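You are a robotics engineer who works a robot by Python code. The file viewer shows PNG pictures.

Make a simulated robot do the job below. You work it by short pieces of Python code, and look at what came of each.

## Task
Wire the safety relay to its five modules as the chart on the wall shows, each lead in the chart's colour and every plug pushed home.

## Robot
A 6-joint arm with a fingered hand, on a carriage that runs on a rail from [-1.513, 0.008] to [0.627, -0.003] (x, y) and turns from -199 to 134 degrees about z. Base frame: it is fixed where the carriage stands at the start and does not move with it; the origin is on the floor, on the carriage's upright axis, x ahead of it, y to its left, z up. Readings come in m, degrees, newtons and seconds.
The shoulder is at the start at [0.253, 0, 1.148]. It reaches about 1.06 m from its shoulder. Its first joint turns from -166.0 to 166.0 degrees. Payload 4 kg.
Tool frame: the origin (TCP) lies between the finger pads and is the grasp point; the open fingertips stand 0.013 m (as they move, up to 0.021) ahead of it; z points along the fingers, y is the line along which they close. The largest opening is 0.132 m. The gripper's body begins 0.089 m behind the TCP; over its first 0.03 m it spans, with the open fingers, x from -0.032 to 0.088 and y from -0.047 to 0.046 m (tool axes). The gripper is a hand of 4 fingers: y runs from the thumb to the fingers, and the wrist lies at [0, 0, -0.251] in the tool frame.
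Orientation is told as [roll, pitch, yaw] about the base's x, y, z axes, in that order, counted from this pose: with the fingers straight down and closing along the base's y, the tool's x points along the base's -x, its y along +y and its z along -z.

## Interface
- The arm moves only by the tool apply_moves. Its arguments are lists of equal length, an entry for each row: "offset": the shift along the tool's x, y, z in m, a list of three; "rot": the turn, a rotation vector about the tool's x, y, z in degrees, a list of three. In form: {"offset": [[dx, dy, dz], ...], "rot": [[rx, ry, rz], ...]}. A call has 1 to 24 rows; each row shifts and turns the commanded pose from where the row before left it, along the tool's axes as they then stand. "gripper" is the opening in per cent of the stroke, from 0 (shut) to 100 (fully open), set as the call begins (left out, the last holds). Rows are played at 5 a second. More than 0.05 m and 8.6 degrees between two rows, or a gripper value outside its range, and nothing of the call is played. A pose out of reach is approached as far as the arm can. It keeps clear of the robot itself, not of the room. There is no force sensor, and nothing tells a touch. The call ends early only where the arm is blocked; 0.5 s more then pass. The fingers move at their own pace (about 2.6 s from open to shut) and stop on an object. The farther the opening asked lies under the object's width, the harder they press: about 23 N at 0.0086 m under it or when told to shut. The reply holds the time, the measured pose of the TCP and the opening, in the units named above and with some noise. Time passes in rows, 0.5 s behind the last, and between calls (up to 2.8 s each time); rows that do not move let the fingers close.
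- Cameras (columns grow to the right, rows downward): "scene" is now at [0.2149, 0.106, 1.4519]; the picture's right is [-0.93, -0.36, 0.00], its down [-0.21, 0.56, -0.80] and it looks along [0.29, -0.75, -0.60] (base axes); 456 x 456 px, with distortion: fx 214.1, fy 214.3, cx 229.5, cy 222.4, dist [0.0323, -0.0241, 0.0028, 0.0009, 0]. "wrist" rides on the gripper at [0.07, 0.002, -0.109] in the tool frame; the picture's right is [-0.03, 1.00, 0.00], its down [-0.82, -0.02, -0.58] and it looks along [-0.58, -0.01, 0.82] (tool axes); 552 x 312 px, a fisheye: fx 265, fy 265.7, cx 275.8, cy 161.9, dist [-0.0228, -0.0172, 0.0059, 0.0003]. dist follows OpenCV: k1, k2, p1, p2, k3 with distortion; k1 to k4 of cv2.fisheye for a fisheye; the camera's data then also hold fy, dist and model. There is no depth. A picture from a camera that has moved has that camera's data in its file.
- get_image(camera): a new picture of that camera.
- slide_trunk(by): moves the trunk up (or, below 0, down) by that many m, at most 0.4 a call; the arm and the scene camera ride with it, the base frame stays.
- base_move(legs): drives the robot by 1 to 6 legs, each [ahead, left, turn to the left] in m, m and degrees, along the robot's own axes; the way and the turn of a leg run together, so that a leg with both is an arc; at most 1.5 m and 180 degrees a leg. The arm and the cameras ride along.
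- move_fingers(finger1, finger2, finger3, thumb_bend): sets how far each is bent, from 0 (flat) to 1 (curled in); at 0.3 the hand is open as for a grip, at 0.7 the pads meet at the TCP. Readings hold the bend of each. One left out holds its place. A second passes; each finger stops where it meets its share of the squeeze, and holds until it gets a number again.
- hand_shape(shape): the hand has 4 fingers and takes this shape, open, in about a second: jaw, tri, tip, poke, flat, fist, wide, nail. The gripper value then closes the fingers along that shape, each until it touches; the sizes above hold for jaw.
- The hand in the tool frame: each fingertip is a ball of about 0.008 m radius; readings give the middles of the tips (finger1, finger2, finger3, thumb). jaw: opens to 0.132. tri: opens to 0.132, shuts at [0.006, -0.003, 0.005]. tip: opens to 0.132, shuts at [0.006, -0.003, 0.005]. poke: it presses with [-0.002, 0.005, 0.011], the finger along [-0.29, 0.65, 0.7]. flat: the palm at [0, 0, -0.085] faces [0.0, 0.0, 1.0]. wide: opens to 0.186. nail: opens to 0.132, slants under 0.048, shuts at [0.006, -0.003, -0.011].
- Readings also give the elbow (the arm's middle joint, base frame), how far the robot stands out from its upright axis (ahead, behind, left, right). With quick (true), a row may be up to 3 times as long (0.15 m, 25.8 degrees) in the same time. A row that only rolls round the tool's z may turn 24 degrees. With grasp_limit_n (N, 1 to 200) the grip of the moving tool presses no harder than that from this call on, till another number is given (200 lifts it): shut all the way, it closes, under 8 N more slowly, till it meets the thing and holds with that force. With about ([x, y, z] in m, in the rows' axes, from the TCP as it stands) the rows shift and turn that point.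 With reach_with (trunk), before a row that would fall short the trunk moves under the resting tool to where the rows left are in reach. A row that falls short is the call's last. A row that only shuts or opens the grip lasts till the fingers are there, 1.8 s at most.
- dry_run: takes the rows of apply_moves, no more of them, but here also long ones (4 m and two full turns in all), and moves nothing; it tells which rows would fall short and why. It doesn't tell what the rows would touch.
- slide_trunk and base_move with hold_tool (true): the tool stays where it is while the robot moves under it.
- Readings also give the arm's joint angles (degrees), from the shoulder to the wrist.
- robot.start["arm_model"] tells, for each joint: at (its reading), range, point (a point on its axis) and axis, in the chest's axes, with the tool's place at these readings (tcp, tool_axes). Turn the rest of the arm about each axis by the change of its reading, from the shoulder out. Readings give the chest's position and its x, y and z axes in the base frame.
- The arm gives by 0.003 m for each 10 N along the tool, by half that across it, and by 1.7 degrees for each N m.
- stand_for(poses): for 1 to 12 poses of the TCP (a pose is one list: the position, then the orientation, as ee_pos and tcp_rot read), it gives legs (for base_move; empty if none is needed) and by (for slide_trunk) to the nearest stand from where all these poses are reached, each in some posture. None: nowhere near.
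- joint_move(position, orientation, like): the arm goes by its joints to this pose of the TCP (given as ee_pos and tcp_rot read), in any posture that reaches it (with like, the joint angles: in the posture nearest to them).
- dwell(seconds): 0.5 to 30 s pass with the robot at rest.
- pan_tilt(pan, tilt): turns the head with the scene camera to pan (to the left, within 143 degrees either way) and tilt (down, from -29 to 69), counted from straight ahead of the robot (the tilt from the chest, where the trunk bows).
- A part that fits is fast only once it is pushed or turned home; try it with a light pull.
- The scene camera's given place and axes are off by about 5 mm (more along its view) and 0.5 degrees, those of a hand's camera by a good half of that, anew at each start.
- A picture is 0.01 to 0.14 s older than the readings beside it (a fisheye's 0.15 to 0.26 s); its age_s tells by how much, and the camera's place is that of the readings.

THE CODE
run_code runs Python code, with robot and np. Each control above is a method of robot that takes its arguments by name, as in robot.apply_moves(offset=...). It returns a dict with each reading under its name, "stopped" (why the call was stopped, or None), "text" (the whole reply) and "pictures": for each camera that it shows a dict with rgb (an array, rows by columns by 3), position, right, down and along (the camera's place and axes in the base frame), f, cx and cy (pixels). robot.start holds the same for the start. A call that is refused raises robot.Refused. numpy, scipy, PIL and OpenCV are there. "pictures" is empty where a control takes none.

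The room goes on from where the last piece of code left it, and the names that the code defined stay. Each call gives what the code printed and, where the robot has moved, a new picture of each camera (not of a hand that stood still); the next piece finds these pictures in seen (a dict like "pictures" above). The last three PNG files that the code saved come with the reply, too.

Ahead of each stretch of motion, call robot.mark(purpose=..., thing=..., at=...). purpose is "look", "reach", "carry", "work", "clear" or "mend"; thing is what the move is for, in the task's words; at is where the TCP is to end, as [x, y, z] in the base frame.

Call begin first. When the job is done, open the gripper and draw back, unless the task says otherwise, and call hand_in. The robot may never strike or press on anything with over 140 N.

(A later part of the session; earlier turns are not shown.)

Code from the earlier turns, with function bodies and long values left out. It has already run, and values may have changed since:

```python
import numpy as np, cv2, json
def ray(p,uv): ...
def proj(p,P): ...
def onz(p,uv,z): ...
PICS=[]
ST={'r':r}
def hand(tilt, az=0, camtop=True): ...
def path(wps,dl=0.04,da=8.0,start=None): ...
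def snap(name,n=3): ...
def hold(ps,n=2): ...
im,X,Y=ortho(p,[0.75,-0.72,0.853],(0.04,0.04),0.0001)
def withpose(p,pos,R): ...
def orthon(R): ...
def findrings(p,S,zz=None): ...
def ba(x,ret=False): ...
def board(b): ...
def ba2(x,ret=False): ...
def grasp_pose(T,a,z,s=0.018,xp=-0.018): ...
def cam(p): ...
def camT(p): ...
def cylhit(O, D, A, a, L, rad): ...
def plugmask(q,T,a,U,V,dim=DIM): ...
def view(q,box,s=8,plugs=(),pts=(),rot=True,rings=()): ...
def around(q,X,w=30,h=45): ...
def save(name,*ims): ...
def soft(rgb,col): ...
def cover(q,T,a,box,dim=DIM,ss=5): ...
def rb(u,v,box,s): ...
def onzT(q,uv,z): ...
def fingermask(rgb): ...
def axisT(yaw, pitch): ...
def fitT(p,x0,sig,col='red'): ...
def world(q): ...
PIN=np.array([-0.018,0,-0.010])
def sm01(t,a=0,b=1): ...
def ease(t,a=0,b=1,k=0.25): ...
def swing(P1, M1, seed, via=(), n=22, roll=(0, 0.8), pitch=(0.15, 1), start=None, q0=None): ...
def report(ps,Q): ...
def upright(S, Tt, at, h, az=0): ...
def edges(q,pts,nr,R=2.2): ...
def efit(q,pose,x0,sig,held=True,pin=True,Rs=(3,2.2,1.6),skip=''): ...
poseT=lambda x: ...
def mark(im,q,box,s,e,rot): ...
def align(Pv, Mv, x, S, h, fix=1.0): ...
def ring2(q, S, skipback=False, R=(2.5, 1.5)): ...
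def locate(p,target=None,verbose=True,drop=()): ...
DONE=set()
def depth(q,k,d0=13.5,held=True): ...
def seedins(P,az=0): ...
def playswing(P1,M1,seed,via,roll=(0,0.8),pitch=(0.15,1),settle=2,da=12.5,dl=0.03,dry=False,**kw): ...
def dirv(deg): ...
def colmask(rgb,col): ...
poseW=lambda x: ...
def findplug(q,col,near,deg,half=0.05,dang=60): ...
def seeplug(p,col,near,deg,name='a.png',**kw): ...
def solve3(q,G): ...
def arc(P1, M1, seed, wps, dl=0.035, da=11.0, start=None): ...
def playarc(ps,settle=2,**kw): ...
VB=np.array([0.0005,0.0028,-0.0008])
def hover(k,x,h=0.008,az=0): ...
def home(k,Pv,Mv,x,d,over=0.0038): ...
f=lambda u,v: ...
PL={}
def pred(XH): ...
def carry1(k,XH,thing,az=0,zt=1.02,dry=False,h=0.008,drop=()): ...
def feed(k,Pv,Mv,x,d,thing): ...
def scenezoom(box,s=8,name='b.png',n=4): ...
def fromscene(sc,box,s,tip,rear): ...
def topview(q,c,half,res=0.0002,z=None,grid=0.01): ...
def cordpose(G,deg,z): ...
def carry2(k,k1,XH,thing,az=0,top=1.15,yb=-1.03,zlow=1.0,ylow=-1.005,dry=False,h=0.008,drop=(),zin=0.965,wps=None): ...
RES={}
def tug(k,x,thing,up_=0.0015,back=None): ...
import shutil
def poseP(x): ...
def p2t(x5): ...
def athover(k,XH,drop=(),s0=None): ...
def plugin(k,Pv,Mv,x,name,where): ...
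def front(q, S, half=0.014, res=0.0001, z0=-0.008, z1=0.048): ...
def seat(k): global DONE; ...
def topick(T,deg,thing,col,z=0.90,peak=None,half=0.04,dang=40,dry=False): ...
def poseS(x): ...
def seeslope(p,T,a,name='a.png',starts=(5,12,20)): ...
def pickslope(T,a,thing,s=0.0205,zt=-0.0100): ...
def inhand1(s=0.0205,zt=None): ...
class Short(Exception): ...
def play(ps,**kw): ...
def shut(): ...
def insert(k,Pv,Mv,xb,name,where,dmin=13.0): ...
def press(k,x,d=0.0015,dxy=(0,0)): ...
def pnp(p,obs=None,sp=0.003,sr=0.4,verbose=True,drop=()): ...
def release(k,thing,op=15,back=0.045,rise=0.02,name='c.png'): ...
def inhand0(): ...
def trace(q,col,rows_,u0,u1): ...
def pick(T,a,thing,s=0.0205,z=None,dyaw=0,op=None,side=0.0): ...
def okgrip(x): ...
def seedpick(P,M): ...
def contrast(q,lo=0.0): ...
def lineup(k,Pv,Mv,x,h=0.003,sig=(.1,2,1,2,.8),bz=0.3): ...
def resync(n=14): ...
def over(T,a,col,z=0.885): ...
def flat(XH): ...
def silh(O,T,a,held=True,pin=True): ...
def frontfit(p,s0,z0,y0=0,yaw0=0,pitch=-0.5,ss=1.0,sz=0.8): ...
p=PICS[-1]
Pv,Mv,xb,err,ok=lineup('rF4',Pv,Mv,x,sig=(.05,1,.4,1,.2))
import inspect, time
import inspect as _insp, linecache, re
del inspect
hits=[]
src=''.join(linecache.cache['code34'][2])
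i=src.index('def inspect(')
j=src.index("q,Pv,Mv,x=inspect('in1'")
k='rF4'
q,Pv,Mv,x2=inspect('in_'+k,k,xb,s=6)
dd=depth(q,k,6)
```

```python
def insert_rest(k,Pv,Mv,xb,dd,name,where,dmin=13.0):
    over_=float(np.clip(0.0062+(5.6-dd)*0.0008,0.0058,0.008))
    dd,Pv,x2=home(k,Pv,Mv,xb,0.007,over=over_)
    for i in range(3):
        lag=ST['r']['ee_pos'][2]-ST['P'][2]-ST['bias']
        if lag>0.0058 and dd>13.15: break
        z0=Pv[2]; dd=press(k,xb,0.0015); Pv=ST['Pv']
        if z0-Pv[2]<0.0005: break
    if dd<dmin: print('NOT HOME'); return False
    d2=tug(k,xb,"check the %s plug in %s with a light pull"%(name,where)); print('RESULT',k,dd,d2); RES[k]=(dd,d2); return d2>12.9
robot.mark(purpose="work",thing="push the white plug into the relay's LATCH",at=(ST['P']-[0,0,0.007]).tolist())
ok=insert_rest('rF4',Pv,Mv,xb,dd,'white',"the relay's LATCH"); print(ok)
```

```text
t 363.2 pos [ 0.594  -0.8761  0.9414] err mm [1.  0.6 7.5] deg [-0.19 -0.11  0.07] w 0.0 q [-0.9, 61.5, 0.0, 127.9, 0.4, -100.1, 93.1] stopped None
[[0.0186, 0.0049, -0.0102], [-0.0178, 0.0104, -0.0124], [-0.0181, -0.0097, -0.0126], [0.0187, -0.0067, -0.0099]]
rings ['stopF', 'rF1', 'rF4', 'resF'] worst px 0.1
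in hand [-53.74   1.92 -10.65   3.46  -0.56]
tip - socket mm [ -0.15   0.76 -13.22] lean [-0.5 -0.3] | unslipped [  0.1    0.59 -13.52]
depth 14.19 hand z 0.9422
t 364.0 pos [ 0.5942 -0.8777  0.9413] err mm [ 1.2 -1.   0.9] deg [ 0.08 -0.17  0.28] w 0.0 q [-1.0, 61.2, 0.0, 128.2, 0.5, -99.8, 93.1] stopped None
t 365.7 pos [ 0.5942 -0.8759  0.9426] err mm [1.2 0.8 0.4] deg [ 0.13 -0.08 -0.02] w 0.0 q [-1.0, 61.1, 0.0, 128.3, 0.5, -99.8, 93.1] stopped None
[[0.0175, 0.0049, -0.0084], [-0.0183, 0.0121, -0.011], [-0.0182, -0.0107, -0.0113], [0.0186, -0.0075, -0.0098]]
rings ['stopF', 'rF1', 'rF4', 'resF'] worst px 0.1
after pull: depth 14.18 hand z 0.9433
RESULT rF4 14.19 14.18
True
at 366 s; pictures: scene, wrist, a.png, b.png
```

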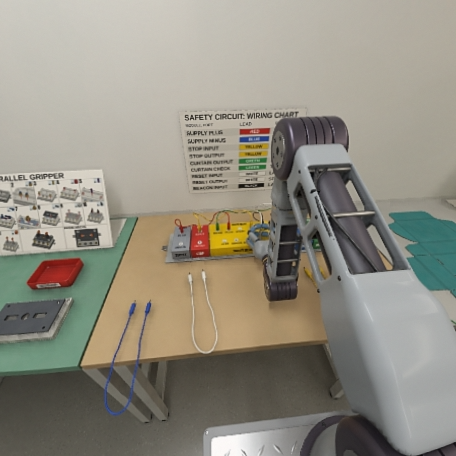

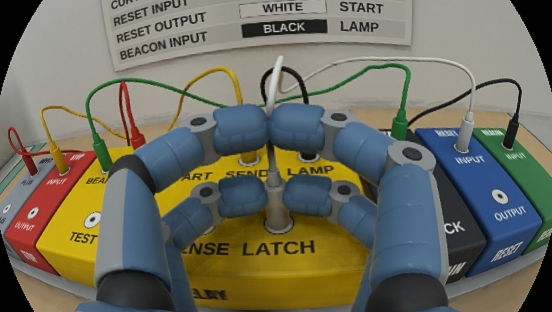

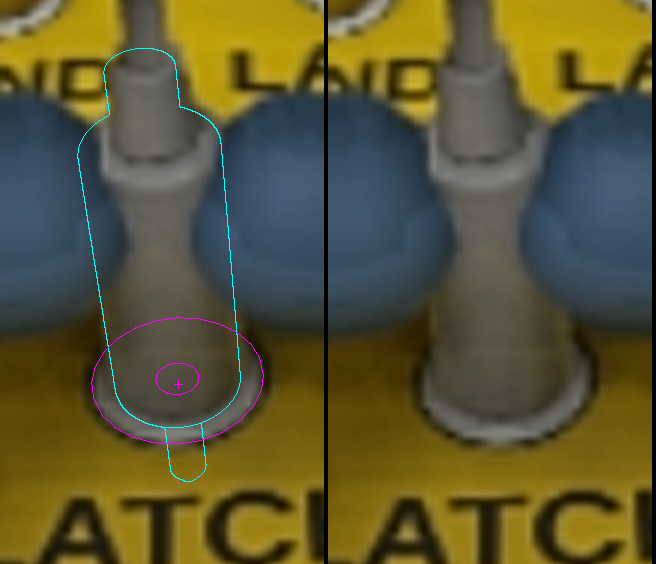

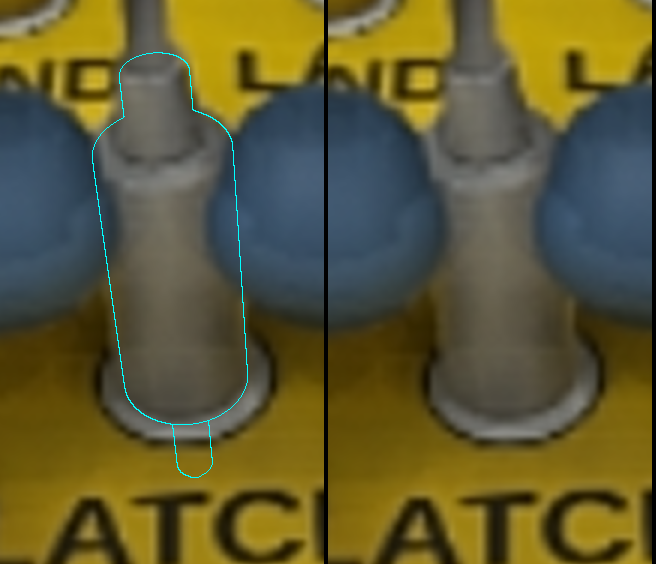

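```python
release('rF4',"the white lead in the relay's LATCH",op=15)
print(PL)
```

```text
t 368.5 pos [ 0.5953 -0.8311  0.9623] err mm [2.3 0.6 0.1] deg [ 0.01 -0.16 -0.02] w 0.0196 q [-1.2, 58.6, 0.0, 136.4, 0.7, -105.6, 93.3] stopped None
rF4 by foot [16.62  0.48 -0.89] by shoulder [13.41  0.74 -0.53] elev 42.1
{'blueL': (array([ 1.0237, -0.6777,  0.858 ]), np.float64(-90.35842947235594)), 'blueR': (array([ 0.9779, -0.6751,  0.858 ]), np.float64(-90.09824047017347)), 'y1L': (array([ 0.9558, -0.7397,  0.858 ]), np.float64(-69.50947233758191)), 'y1R': (array([ 0.9032, -0.7469,  0.858 ]), np.float64(-74.0159802767493)), 'w1L': (array([ 0.863 , -0.7616,  0.858 ]), np.float64(-76.50436165600792)), 'w1R': (array([ 0.8179, -0.7766,  0.858 ]), np.float64(-81.78587300647723)), 'redL': (array([ 0.7564, -0.7415,  0.858 ]), np.float64(-61.45437001514519)), 'redR': (array([ 0.6935, -0.7468,  0.858 ]), np.float64(-68.97729070178)), 'g1L': (array([ 0.6297, -0.7777,  0.858 ]), np.float64(-80.47655833953655)), 'g1R': (array([ 0.591 , -0.7761,  0.858 ]), np.float64(-83.16653304278135)), 'kL': (array([ 0.5454, -0.7525,  0.858 ]), np.float64(-94.94777013098316)), 'kR': (array([ 0.4989, -0.7739,  0.858 ]), np.float64(-97.78232218031184)), 'y2L': (array([ 0.4536, -0.7563,  0.858 ]), np.float64(-88.3418320561528)), 'y2R': (array([ 0.4054, -0.7655,  0.858 ]), np.float64(-87.79420078641019)), 'w2L': (array([ 0.3404, -0.7725,  0.858 ]), np.float64(-90.98801460068746)), 'w2R': (array([ 0.2916, -0.7736,  0.858 ]), np.float64(-91.83145790890548)), 'g2L': (array([ 0.2772, -0.6714,  0.858 ]), np.float64(-55.66544132438673)), 'g2R': (array([ 0.2393, -0.6999,  0.858 ]), np.float64(-54.55867996016802))}
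at 369 s; pictures: scene, wrist, c.png
```

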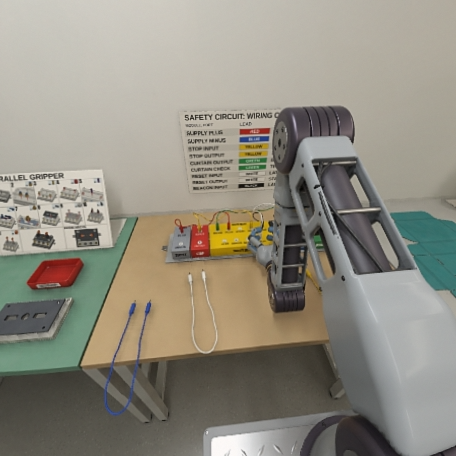

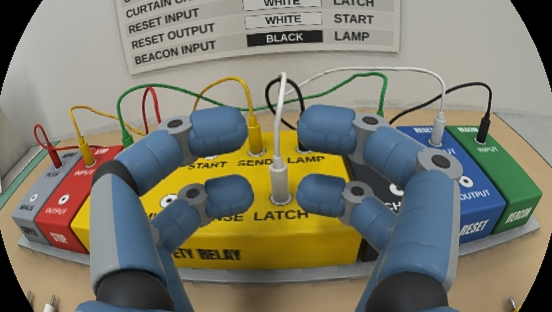

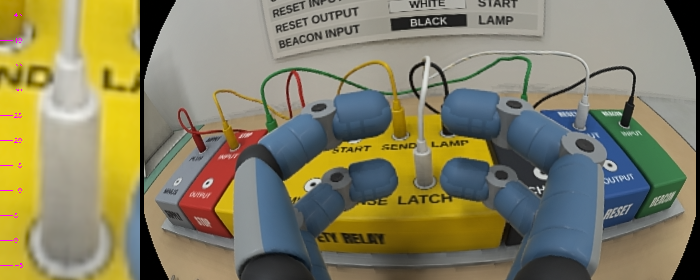

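```python
sc=scenezoom((170,255,230,315),12,'b.png')
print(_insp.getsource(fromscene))
im=topview(cam(sc) if 'P' in sc else sc,(0.84,-0.72),0.12,res=0.0004)
save('a.png',im)
for k_ in ['w1L','w1R']:
    T,d=PL[k_]; print(k_,proj(sc,np.array([T,T-dirv(d)*0.05])).round(1))
```

```text
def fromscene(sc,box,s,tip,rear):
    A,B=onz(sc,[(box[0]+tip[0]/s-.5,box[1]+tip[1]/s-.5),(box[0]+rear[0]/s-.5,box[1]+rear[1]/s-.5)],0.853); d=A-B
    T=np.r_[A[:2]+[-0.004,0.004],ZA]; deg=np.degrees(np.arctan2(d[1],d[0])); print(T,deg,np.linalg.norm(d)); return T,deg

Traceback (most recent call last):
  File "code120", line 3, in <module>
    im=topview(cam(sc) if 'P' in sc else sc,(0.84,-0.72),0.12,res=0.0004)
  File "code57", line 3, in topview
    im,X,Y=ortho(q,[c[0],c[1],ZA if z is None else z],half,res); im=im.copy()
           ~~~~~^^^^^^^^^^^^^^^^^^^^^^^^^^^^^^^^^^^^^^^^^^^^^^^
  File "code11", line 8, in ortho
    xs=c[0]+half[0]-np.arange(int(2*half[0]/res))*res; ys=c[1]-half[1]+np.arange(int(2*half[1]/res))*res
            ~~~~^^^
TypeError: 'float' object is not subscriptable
at 369 s; pictures: b.png
```

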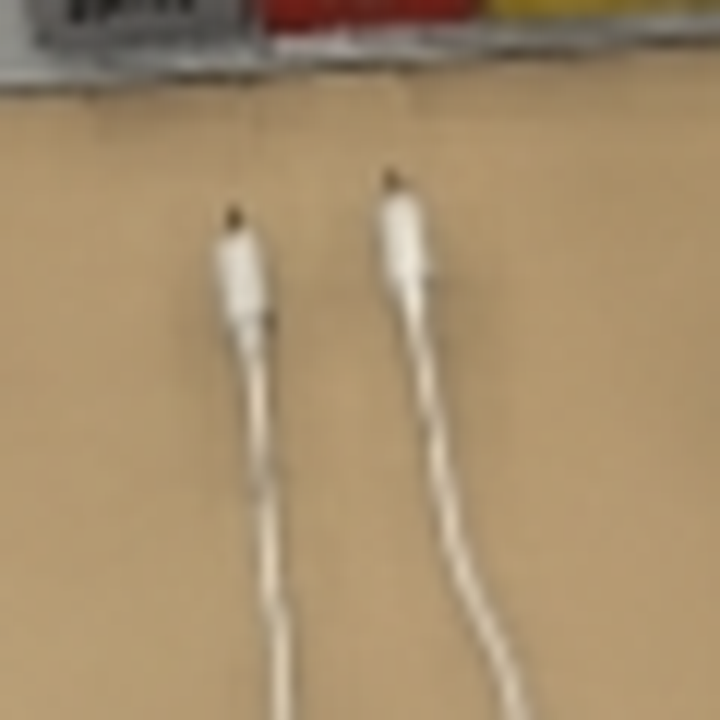

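```python
TL,dL=fromscene(sc,(170,255),12,(233,205),(247,345)); TR,dR_=fromscene(sc,(170,255),12,(391,170),(410,305))
print(np.linalg.norm(TL-TR))
topick(TR,-82,'the white lead (RESET OUTPUT to START)','white',z=0.895,half=0.02,dry=True)
print([ (p['name']) for p in PICS[-30:]])
print(PIN,VB)
```

```text
[ 0.8632 -0.7699  0.858 ] -82.5191653290328 0.049555651715877704
[ 0.8175 -0.7783  0.858 ] -83.50674849820676 0.04899330769495842
0.0464444355802898
[ 0.596 -0.82   0.947] wrist z 0.971 [  -1.   57.  137.    1. -103.   93.] 0.004 2.1
[ 0.604 -0.812  0.956] wrist z 1.004 [ -2.  51. 140.   1. -95.  90.] 0.013 6.2
[ 0.619 -0.799  0.971] wrist z 1.054 [ -4.  43. 143.   1. -80.  85.] 0.023 10.3
[ 0.638 -0.787  0.983] wrist z 1.100 [ -6.  34. 144.   0. -64.  78.] 0.026 12.4
[ 0.657 -0.779  0.985] wrist z 1.129 [ -9.  30. 143.   0. -50.  69.] 0.023 12.4
[ 0.675 -0.775  0.983] wrist z 1.147 [-11.  27. 141.   0. -39.  60.] 0.023 12.4
[ 0.692 -0.771  0.981] wrist z 1.161 [-13.  26. 138.   0. -29.  51.] 0.021 12.4
[ 0.709 -0.768  0.978] wrist z 1.171 [-15.  25. 135.   0. -20.  41.] 0.02 12.4
[ 0.724 -0.766  0.975] wrist z 1.178 [-17.  26. 132.   0. -13.  32.] 0.019 12.4
[ 0.739 -0.764  0.971] wrist z 1.183 [-19.  26. 130.   0.  -6.  22.] 0.018 12.4
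[ 0.752 -0.761  0.967] wrist z 1.186 [-20.  27. 127.   0.   1.  11.] 0.016 12.4
[ 0.765 -0.759  0.962] wrist z 1.187 [-22.  28. 124.   0.   7.   1.] 0.014 12.4
[ 0.775 -0.757  0.957] wrist z 1.187 [-23.  29. 122.   0.  12. -10.] 0.013 12.4
[ 0.785 -0.754  0.952] wrist z 1.185 [-24.  31. 120.   0.  16. -21.] 0.011 12.4
[ 0.793 -0.752  0.944] wrist z 1.179 [-24.  32. 118.   0.  20. -32.] 0.011 12.4
[ 0.8   -0.75   0.934] wrist z 1.172 [-25.  34. 116.   0.  24. -43.] 0.011 12.4
[ 0.806 -0.747  0.923] wrist z 1.162 [-25.  36. 114.   0.  27. -55.] 0.012 12.4
[ 0.81  -0.746  0.913] wrist z 1.153 [-25.  38. 112.   0.  29. -65.] 0.01 10.4
[ 0.812 -0.744  0.907] wrist z 1.148 [-26.  39. 112.   0.  30. -71.] 0.006 6.2
[ 0.813 -0.744  0.905] wrist z 1.146 [-26.  39. 111.   0.  30. -73.] 0.002 2.1
['press_stopB', 'pull_stopB', 'after_stopB', 'pre_yellow', 'pre_yellow', 'shut', 'hov_rB4', 'near_rB4', 'in_rB4', 'home_rB4', 'press_rB4', 'pull_rB4', 'after_rB4', 'pre_white', 'shut', 'hov_resB', 'near_resB', 'in_resB', 'home_resB', 'pull_resB', 'after_resB', 'pre_white', 'pre_white', 'shut', 'hov_rF4', 'near_rF4', 'in_rF4', 'home_rF4', 'pull_rF4', 'after_rF4']
[-0.018  0.    -0.01 ] [ 0.0005  0.0028 -0.0008]
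at 369 s; pictures: none, as the robot has not moved
```

```python
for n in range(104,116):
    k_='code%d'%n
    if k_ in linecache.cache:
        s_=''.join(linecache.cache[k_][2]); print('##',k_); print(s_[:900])
thing='the white lead from RESET OUTPUT to START'
T,a=topick(TR,-83,thing,'white',z=0.895,half=0.02,dang=20)
```

```text
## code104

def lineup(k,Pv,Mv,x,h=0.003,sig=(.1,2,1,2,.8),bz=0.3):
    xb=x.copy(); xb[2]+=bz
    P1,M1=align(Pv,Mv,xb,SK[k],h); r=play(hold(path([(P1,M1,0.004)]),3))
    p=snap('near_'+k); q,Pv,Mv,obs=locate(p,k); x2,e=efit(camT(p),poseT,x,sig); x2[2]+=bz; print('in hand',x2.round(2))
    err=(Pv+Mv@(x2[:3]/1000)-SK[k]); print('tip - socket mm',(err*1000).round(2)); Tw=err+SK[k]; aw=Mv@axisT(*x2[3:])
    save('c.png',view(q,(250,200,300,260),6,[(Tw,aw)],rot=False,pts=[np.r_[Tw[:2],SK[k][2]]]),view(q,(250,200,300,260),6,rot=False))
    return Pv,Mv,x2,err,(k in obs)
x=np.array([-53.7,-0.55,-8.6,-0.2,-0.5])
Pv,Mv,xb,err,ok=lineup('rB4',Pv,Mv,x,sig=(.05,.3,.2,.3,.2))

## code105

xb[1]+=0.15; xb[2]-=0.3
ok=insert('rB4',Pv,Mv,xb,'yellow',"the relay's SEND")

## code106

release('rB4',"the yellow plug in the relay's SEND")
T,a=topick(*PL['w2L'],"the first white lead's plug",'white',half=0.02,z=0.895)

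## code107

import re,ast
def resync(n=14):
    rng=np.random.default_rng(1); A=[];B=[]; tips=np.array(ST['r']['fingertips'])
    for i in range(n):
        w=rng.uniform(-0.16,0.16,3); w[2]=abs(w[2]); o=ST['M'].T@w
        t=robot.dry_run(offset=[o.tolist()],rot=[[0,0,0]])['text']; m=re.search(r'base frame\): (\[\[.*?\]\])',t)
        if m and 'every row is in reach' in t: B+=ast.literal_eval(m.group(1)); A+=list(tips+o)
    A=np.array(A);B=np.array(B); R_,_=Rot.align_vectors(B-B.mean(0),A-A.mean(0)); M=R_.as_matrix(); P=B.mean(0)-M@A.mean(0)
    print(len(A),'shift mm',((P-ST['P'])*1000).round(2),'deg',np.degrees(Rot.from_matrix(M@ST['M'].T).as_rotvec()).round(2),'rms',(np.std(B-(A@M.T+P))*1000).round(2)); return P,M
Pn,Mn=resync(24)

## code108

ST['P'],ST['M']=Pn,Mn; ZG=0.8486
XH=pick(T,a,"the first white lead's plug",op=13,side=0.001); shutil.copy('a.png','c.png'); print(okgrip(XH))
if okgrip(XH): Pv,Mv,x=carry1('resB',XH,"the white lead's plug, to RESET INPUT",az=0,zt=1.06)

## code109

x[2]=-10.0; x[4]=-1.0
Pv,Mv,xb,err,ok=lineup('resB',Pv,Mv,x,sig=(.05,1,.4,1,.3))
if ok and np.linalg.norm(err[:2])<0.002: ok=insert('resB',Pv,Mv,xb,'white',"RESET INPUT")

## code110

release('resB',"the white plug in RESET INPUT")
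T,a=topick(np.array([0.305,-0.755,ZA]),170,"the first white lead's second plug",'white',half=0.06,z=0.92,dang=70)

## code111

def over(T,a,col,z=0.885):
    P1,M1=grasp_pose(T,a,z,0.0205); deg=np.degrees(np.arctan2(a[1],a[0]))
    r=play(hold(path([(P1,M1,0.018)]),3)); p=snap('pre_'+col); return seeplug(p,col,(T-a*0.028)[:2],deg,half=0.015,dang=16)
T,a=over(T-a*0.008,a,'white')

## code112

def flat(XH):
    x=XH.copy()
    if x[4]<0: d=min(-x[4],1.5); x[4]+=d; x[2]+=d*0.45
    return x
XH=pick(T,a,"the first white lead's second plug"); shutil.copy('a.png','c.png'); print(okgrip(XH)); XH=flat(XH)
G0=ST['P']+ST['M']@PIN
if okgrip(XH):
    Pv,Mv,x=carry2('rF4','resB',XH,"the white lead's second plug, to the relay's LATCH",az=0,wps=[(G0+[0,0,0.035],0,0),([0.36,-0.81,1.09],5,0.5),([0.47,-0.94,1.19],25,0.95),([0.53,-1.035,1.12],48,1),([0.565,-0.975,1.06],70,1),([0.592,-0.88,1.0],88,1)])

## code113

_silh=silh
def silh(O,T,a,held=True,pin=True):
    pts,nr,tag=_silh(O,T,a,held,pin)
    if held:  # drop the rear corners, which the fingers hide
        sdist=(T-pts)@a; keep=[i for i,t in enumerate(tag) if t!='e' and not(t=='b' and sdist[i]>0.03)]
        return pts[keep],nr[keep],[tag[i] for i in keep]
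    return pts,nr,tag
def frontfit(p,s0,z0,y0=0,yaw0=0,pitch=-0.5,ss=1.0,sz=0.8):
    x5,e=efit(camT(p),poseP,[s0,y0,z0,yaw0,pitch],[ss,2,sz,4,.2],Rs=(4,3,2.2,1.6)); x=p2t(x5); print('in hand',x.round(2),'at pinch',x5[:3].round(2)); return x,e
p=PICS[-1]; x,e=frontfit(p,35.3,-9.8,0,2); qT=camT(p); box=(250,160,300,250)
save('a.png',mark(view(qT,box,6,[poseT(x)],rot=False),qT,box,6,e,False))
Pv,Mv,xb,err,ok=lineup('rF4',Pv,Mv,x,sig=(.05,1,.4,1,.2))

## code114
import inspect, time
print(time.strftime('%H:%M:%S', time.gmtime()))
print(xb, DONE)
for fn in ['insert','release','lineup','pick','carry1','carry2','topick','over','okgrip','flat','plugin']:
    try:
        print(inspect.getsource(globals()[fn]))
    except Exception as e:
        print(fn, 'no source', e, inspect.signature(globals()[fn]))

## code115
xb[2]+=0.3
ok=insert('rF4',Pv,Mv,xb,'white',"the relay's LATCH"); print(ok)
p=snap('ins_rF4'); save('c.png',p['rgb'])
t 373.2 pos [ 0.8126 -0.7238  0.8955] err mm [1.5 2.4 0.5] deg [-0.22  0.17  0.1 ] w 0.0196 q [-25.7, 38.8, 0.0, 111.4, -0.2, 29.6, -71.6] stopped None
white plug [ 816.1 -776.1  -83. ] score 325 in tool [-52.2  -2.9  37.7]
at 373 s; pictures: scene, wrist, a.png
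```

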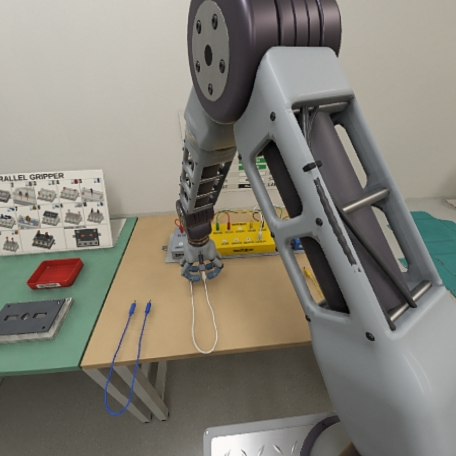

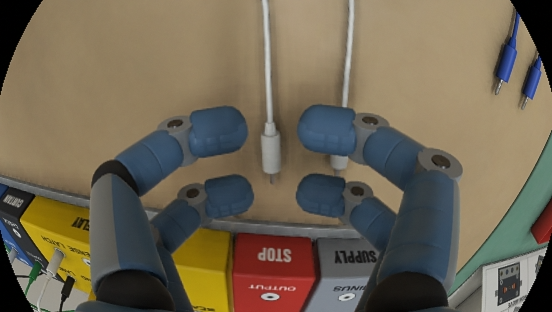

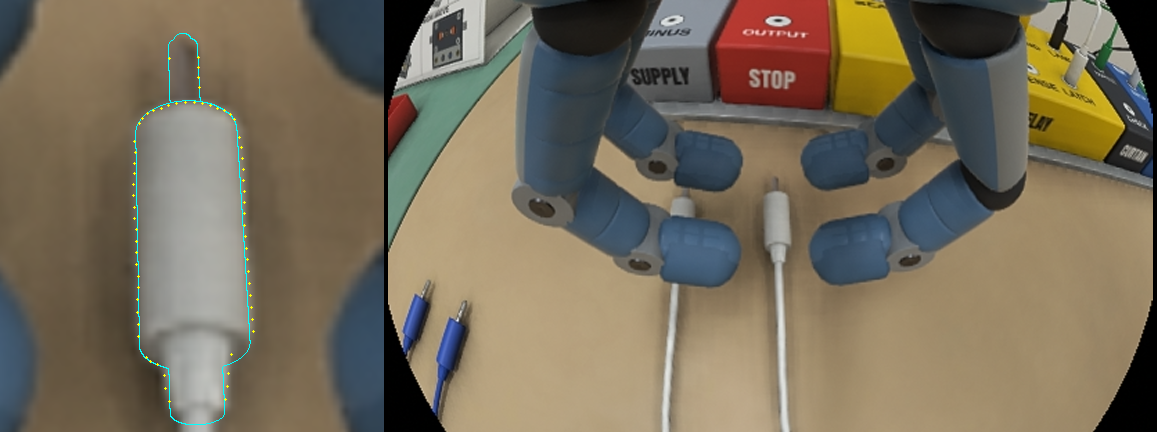

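```python
XH=pick(T,a,thing,op=13,side=-0.0005); print(okgrip(XH)); XH=flat(XH); print(XH)
carry1('rB3',XH,thing,az=0,zt=1.06,dry=True)
```

```text
t 375.1 pos [ 0.8096 -0.7251  0.8507] err mm [1.6 0.2 2.1] deg [-0.31  0.06  0.01] w 0.0166 q [-25.5, 43.8, 0.0, 111.4, 0.0, 24.5, -72.0] stopped None
[[0.0178, 0.0164, -0.0106], [-0.0181, 0.0161, -0.011], [-0.0184, -0.0163, -0.0111], [0.0196, -0.0168, -0.0116]]
t 376.7 pos [ 0.8096 -0.725   0.8503] err mm [1.6 0.3 1.7] deg [-0.22  0.17  0.11] w 0.0 q [-25.5, 43.9, 0.0, 111.3, -0.2, 24.6, -71.7] stopped None
[[0.0182, 0.0061, -0.0088], [-0.0178, 0.0109, -0.0109], [-0.0183, -0.0107, -0.0113], [0.0198, -0.0069, -0.009]]
in hand [-50.64   1.1  -12.87   1.62  -7.15] at pinch [32.91  0.17 -8.78] score 30.0
True
[-50.6399   1.0962 -12.1972   1.6193  -5.6515]
[ 0.81  -0.743  0.865] wrist z 1.106 [-25.  43. 111.  -0.  26. -72.] 0.007 0.0
[ 0.81  -0.743  0.885] wrist z 1.126 [-25.  41. 111.  -0.  28. -72.] 0.019 0.1
[ 0.809 -0.744  0.917] wrist z 1.158 [-25.  37. 112.   0.  30. -70.] 0.032 2.1
[ 0.804 -0.751  0.954] wrist z 1.194 [-25.  33. 112.   0.  32. -61.] 0.037 10.2
[ 0.797 -0.759  0.979] wrist z 1.218 [-24.  31. 111.   0.  34. -50.] 0.026 11.7
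[ 0.791 -0.768  0.997] wrist z 1.236 [-23.  29. 111.   0.  35. -39.] 0.021 11.7
[ 0.784 -0.776  1.013] wrist z 1.251 [-23.  28. 110.   1.  36. -29.] 0.019 11.7
[ 0.778 -0.784  1.025] wrist z 1.263 [-22.  27. 108.   1.  36. -18.] 0.017 11.7
[ 0.771 -0.793  1.035] wrist z 1.273 [-21.  27. 107.   1.  37.  -7.] 0.016 11.7
[ 0.764 -0.802  1.041] wrist z 1.279 [-20.  27. 106.   1.  37.   3.] 0.015 11.7
[ 0.757 -0.811  1.045] wrist z 1.282 [-19.  27. 106.   1.  35.  13.] 0.015 11.7
[ 0.75  -0.82   1.049] wrist z 1.283 [-18.  26. 106.   2.  32.  23.] 0.015 11.7
[ 0.743 -0.828  1.052] wrist z 1.283 [-17.  26. 107.   2.  27.  33.] 0.015 11.7
[ 0.736 -0.837  1.054] wrist z 1.280 [-15.  25. 109.   2.  22.  43.] 0.015 11.7
[ 0.729 -0.846  1.057] wrist z 1.275 [-14.  25. 111.   3.  16.  52.] 0.016 11.7
[ 0.722 -0.856  1.058] wrist z 1.268 [-13.  24. 113.   3.   9.  61.] 0.016 11.7
[ 0.713 -0.867  1.06 ] wrist z 1.255 [-12.  24. 116.   4.  -0.  69.] 0.017 11.7
[ 0.701 -0.881  1.059] wrist z 1.234 [-11.  25. 119.   5. -12.  76.] 0.02 11.7
[ 0.687 -0.896  1.045] wrist z 1.191 [-10.  28. 122.   6. -28.  82.] 0.025 11.7
[ 0.673 -0.911  1.02 ] wrist z 1.130 [ -9.  35. 124.   7. -47.  87.] 0.031 11.7
[ 0.663 -0.923  0.989] wrist z 1.056 [ -9.  45. 124.   8. -67.  90.] 0.032 11.7
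[ 0.662 -0.929  0.964] wrist z 0.990 [-10.  54. 121.   9. -83.  90.] 0.023 9.7
[ 0.662 -0.931  0.947] wrist z 0.950 [-10.  60. 118.   9. -92.  90.] 0.015 5.8
[ 0.662 -0.932  0.942] wrist z 0.936 [-10.  62. 117.   9. -95.  90.] 0.005 2.0
at 377 s; pictures: scene, wrist, a.png
```

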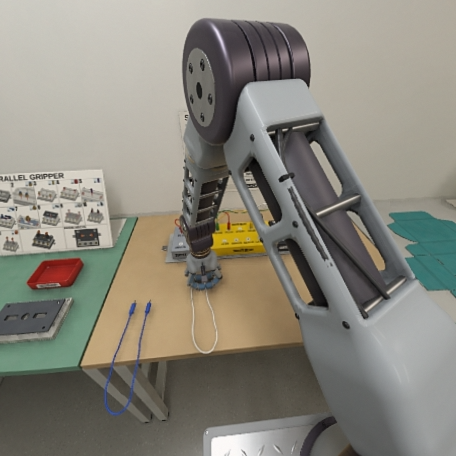

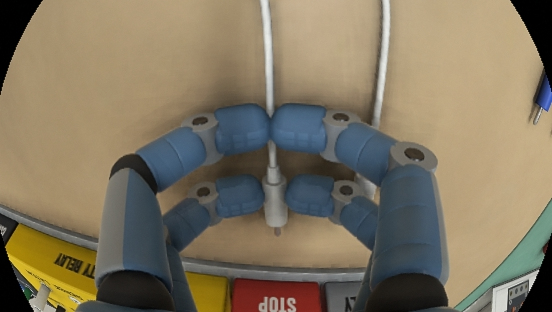

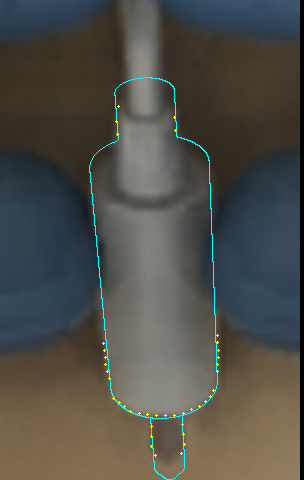

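```python
p=PICS[-1]; XH,e=frontfit(p,34.5,-8.3,0,1,ss=2,sz=0.8); qT=camT(p); box=(250,160,300,250)
save('a.png',mark(view(qT,box,6,[poseT(XH)],rot=False),qT,box,6,e,False))
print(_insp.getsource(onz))
for nm,px in [('DIP',(341,117)),('PIP',(413,154)),('PIPout',(437,158)),('prox out',(445,230)),('prox out2',(450,280)),('L PIP',(112,170)),('L prox',(101,230)),('L prox2',(97,280))]:
    d=rays(qT,np.array([px],float))[0] if 'rays' in globals() else None
    if d is None: break
    for xx in (0.027,0.018):
        t=(xx-qT['position'][0])/d[0]; print(nm,xx,((qT['position']+t*d)*1000).round(1))
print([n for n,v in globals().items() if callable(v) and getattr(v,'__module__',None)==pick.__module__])
```

```text
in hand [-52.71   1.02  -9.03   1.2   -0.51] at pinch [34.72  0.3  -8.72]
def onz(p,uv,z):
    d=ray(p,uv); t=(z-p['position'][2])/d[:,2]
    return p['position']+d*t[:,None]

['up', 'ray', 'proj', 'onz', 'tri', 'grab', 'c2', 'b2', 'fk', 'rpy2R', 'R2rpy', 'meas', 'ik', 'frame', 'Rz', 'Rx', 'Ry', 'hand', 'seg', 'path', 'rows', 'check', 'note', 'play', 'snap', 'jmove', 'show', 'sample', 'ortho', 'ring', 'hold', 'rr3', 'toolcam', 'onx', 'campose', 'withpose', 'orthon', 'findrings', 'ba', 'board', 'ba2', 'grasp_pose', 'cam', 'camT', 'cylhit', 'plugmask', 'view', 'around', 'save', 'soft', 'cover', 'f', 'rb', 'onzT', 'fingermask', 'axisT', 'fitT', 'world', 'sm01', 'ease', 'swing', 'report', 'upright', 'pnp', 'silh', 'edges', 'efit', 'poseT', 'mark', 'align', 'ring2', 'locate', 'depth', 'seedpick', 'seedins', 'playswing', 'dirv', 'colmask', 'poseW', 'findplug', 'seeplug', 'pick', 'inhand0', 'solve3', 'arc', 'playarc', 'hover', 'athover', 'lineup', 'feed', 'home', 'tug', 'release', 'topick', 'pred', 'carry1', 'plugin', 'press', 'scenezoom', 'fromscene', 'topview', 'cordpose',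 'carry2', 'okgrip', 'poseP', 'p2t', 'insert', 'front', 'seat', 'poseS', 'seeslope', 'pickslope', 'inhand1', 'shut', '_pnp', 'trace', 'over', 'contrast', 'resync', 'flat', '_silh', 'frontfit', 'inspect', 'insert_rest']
at 377 s; pictures: a.png
```

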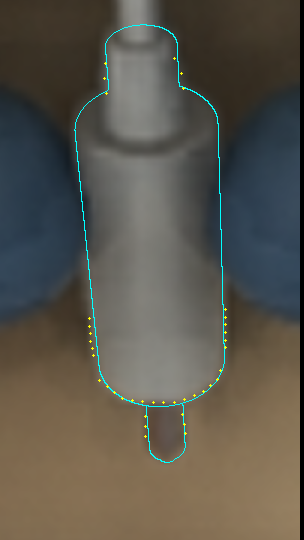

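```python
for nm,px in [('DIP',(341,117)),('PIP',(413,154)),('PIPout',(437,158)),('prox out',(445,230)),('prox out2',(450,280)),('L PIP',(112,170)),('L prox',(101,230)),('L prox2',(97,280))]:
    d=ray(qT,np.array([px],float))[0]
    print(nm,[((qT['position']+(xx-qT['position'][0])/d[0]*d)*1000).round(1) for xx in (0.027,0.018)])
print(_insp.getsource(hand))
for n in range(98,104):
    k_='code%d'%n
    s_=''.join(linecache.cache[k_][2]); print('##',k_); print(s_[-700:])
```

```text
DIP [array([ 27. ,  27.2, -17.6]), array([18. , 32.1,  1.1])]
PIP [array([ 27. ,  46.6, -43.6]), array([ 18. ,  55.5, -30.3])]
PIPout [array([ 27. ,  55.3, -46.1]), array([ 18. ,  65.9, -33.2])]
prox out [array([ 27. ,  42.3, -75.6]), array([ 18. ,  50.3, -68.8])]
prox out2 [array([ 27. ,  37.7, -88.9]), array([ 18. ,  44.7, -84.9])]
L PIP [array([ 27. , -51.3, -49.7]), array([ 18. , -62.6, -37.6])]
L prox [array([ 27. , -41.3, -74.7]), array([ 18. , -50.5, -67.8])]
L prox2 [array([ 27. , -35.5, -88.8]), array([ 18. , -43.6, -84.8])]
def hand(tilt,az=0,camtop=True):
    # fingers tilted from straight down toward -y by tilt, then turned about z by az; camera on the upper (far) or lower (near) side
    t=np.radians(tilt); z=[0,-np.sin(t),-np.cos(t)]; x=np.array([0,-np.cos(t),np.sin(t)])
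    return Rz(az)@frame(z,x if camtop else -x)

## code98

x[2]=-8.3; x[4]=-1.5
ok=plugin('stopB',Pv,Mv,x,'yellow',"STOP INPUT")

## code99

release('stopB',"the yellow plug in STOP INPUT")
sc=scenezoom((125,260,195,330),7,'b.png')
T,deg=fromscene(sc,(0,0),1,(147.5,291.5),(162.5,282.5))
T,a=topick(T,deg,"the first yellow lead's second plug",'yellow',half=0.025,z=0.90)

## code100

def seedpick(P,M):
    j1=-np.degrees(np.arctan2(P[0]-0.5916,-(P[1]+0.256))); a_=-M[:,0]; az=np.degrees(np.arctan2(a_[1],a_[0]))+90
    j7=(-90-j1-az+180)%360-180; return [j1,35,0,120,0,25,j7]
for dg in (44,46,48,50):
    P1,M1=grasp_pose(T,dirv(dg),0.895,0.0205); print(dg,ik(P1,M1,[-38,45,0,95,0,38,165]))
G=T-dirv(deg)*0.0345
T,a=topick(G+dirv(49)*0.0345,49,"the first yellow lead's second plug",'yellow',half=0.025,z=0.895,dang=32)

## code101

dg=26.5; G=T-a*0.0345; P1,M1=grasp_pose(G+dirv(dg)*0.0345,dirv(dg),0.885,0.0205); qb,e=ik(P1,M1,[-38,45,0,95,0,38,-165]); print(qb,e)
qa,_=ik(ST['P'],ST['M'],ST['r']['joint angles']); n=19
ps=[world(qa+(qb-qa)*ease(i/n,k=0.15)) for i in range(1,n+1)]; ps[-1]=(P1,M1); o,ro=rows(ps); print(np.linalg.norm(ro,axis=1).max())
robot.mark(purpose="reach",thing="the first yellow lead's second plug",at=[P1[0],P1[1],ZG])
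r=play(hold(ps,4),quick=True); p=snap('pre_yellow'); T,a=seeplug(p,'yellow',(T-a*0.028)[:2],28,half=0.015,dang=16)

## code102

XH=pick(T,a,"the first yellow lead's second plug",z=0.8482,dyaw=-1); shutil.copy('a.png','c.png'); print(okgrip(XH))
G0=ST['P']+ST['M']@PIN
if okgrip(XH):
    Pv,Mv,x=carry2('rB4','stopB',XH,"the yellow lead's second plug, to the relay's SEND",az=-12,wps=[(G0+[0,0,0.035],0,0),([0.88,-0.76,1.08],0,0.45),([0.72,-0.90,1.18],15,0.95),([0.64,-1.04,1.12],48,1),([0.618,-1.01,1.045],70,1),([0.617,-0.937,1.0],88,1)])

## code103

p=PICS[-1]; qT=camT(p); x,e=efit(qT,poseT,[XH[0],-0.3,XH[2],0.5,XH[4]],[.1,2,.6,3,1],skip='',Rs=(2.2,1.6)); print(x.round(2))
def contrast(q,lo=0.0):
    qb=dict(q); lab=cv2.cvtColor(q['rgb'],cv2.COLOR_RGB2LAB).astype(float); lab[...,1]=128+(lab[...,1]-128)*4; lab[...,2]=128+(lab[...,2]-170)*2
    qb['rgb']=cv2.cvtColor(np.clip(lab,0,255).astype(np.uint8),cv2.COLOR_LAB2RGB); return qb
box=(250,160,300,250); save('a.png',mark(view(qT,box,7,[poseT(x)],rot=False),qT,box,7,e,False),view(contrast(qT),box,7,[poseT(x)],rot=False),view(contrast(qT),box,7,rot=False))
at 377 s; pictures: none, as the robot has not moved
```

```python
Pv,Mv,x=carry1('rB3',XH,"the white lead's plug, to the relay's START",az=0,zt=1.06)
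shutil.copy('a.png','b.png')
p=PICS[-1]; x,e=frontfit(p,34.8,-9.6,0,0); qT=camT(p); box=(250,160,300,250)
save('a.png',mark(view(qT,box,6,[poseT(x)],rot=False),qT,box,6,e,False))
```

```text
t 380.0 pos [ 0.756  -0.8475  1.0513] err mm [ 1.9 -0.4  1.4] deg [-0.01 -0.18  0.4 ] w 0.0 q [-15.6, 25.2, 0.0, 108.8, 3.1, 22.9, 40.3] stopped None
t 382.8 pos [ 0.663  -0.9414  0.9621] err mm [ 1.3  0.1 -0.2] deg [-0.19 -0.12  0.3 ] w 0.0 q [-9.7, 58.7, 0.0, 118.7, 8.9, -88.2, 89.6] stopped None
[[0.0183, 0.0061, -0.009], [-0.0177, 0.0103, -0.0103], [-0.0179, -0.0103, -0.0105], [0.0189, -0.0067, -0.0095]]
rings ['rB3', 'stopF', 'curF'] worst px 0.1
in hand [-52.69   1.27  -9.58   0.69  -0.83] at pinch [34.69  0.85 -9.07] score 20.5
tip - socket mm [-0.28  0.09 10.04] lean [-0.7  0.1]
in hand [-52.38   1.22  -9.78   0.61  -0.5 ] at pinch [34.39  0.86 -9.48]
at 383 s; pictures: scene, wrist, b.png, a.png
```

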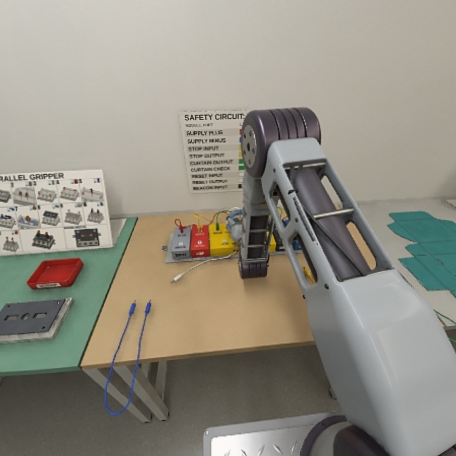

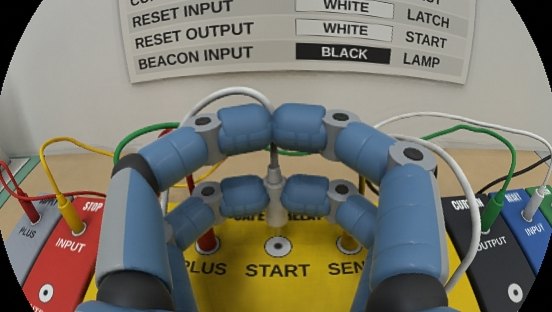

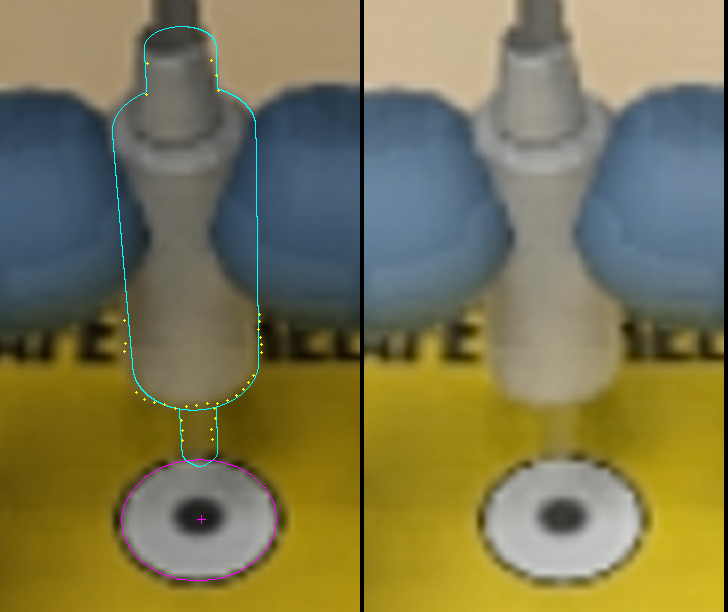

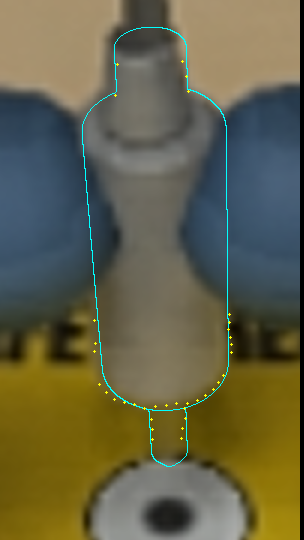

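```python
x=np.array([-52.6,1.2,-9.6,0.7,-0.5])
ok=plugin('rB3',Pv,Mv,x,'white',"the relay's START"); print(ok)
```

```text
tip - socket mm [-0.21 -0.18 10.13] lean deg [-0.7 -0.2]
t 384.8 pos [ 0.6627 -0.9416  0.9476] err mm [ 0.8 -0.3  2.5] deg [-0.09 -0.12  0.2 ] w 0.0 q [-9.7, 60.9, 0.0, 117.6, 8.9, -89.2, 89.8] stopped None
[[0.0183, 0.0061, -0.009], [-0.0177, 0.0103, -0.0103], [-0.0179, -0.0103, -0.0105], [0.0189, -0.0067, -0.0095]]
rings ['rB3', 'stopF', 'curF'] worst px 0.1
in hand [-52.51   1.15  -9.5    0.62  -0.55]
tip - socket mm [-0.21  0.46 -5.93] lean [-0.7 -0. ] | unslipped [-0.26  0.26 -6.02]
depth 6.53 hand z 0.9481
t 386.7 pos [ 0.6632 -0.9402  0.9392] err mm [1.1 1.3 6.9] deg [-0.39 -0.17  0.4 ] w 0.0 q [-9.7, 62.2, 0.0, 116.9, 8.9, -90.0, 89.9] stopped None
[[0.0183, 0.0061, -0.009], [-0.0177, 0.0103, -0.0103], [-0.0179, -0.0103, -0.0105], [0.0189, -0.0067, -0.0095]]
rings ['rB3', 'stopF'] worst px 0.0
in hand [-53.51   0.71 -10.52  -0.75   0.07]
tip - socket mm [  0.18   1.46 -15.11] lean [ 0.8 -1. ] | unslipped [ -0.31   0.25 -14.18]
depth 13.98 hand z 0.94
t 387.5 pos [ 0.6633 -0.9405  0.9395] err mm [1.2 1.  0.5] deg [-0.09 -0.13  0.4 ] w 0.0 q [-9.8, 61.9, 0.0, 117.1, 9.0, -89.4, 89.9] stopped None
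t 388.9 pos [ 0.663  -0.9412  0.94  ] err mm [ 0.9  0.3 -0.8] deg [ 0.01 -0.12  0.4 ] w 0.0 q [-9.7, 61.7, 0.0, 117.3, 8.9, -89.6, 89.9] stopped None
[[0.0183, 0.0061, -0.009], [-0.0181, 0.0117, -0.0108], [-0.0188, -0.0109, -0.0109], [0.0194, -0.0064, -0.0103]]
rings ['rB3', 'stopF'] worst px 0.0
after pull: depth 13.77 hand z 0.9413
RESULT rB3 13.98 13.77
True
at 389 s; pictures: scene, wrist, a.png, b.png
```

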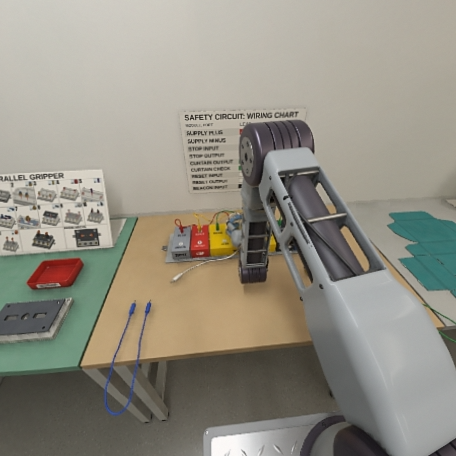

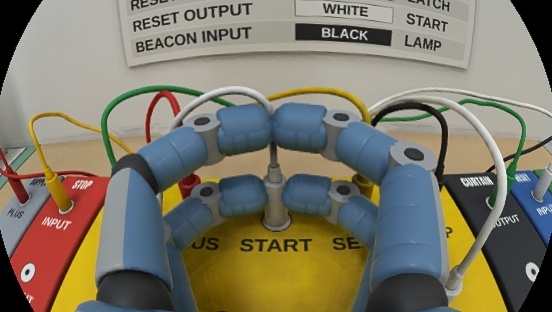

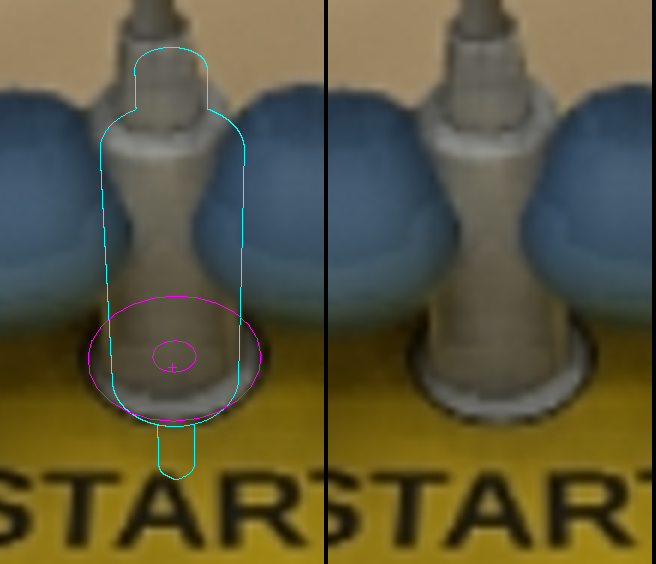

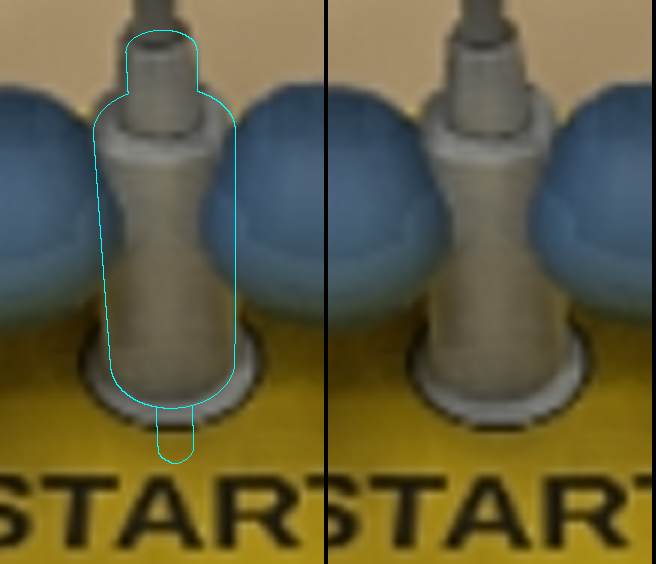

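```python
def release(k,thing,op=15,back=0.045,rise=0.02,name='c.png',side=0.0,first=0.02):
    P0=ST['P'].copy(); M0=ST['M']; h=M0[:,2]*[1,1,0]; h/=np.linalg.norm(h); l=np.array([-h[1],h[0],0]); P1=P0-h*back+[0,0,rise]+l*side
    robot.mark(purpose="clear",thing=thing,at=P1.tolist())
    wp=[(P0-h*first,None,0.007)]
    if side: wp.append((P0-h*(first+0.01)+l*side*0.7+[0,0,rise*0.45],None,0.009))
    r=play(hold([(P0-[0,0,0.0008],M0)]*2+path(wp+[(P1,None,0.012)]),2),gripper=op,grasp_limit_n=200)
    p=snap('after_'+k,4); p['done']=set(DONE); im=seat(k); DONE.add(k); save(name,im[::2,::2],p['rgb'][16:296])
release('rB3',"the white plug in the relay's START",op=12,side=0.008,rise=0.028,first=0.015)
sc=scenezoom((155,205,275,305),8,'b.png')
```

```text
t 392.1 pos [ 0.6714 -0.8977  0.9694] err mm [ 1.3 -1.2  0.6] deg [-0.19 -0.13  0.3 ] w 0.0164 q [-11.9, 57.2, 0.0, 125.8, 11.1, -93.7, 90.6] stopped None
rB3 by foot [17.25  0.49 -1.09] by shoulder [12.69  1.23  0.66] elev 43.6
at 392 s; pictures: scene, wrist, c.png, b.png
```

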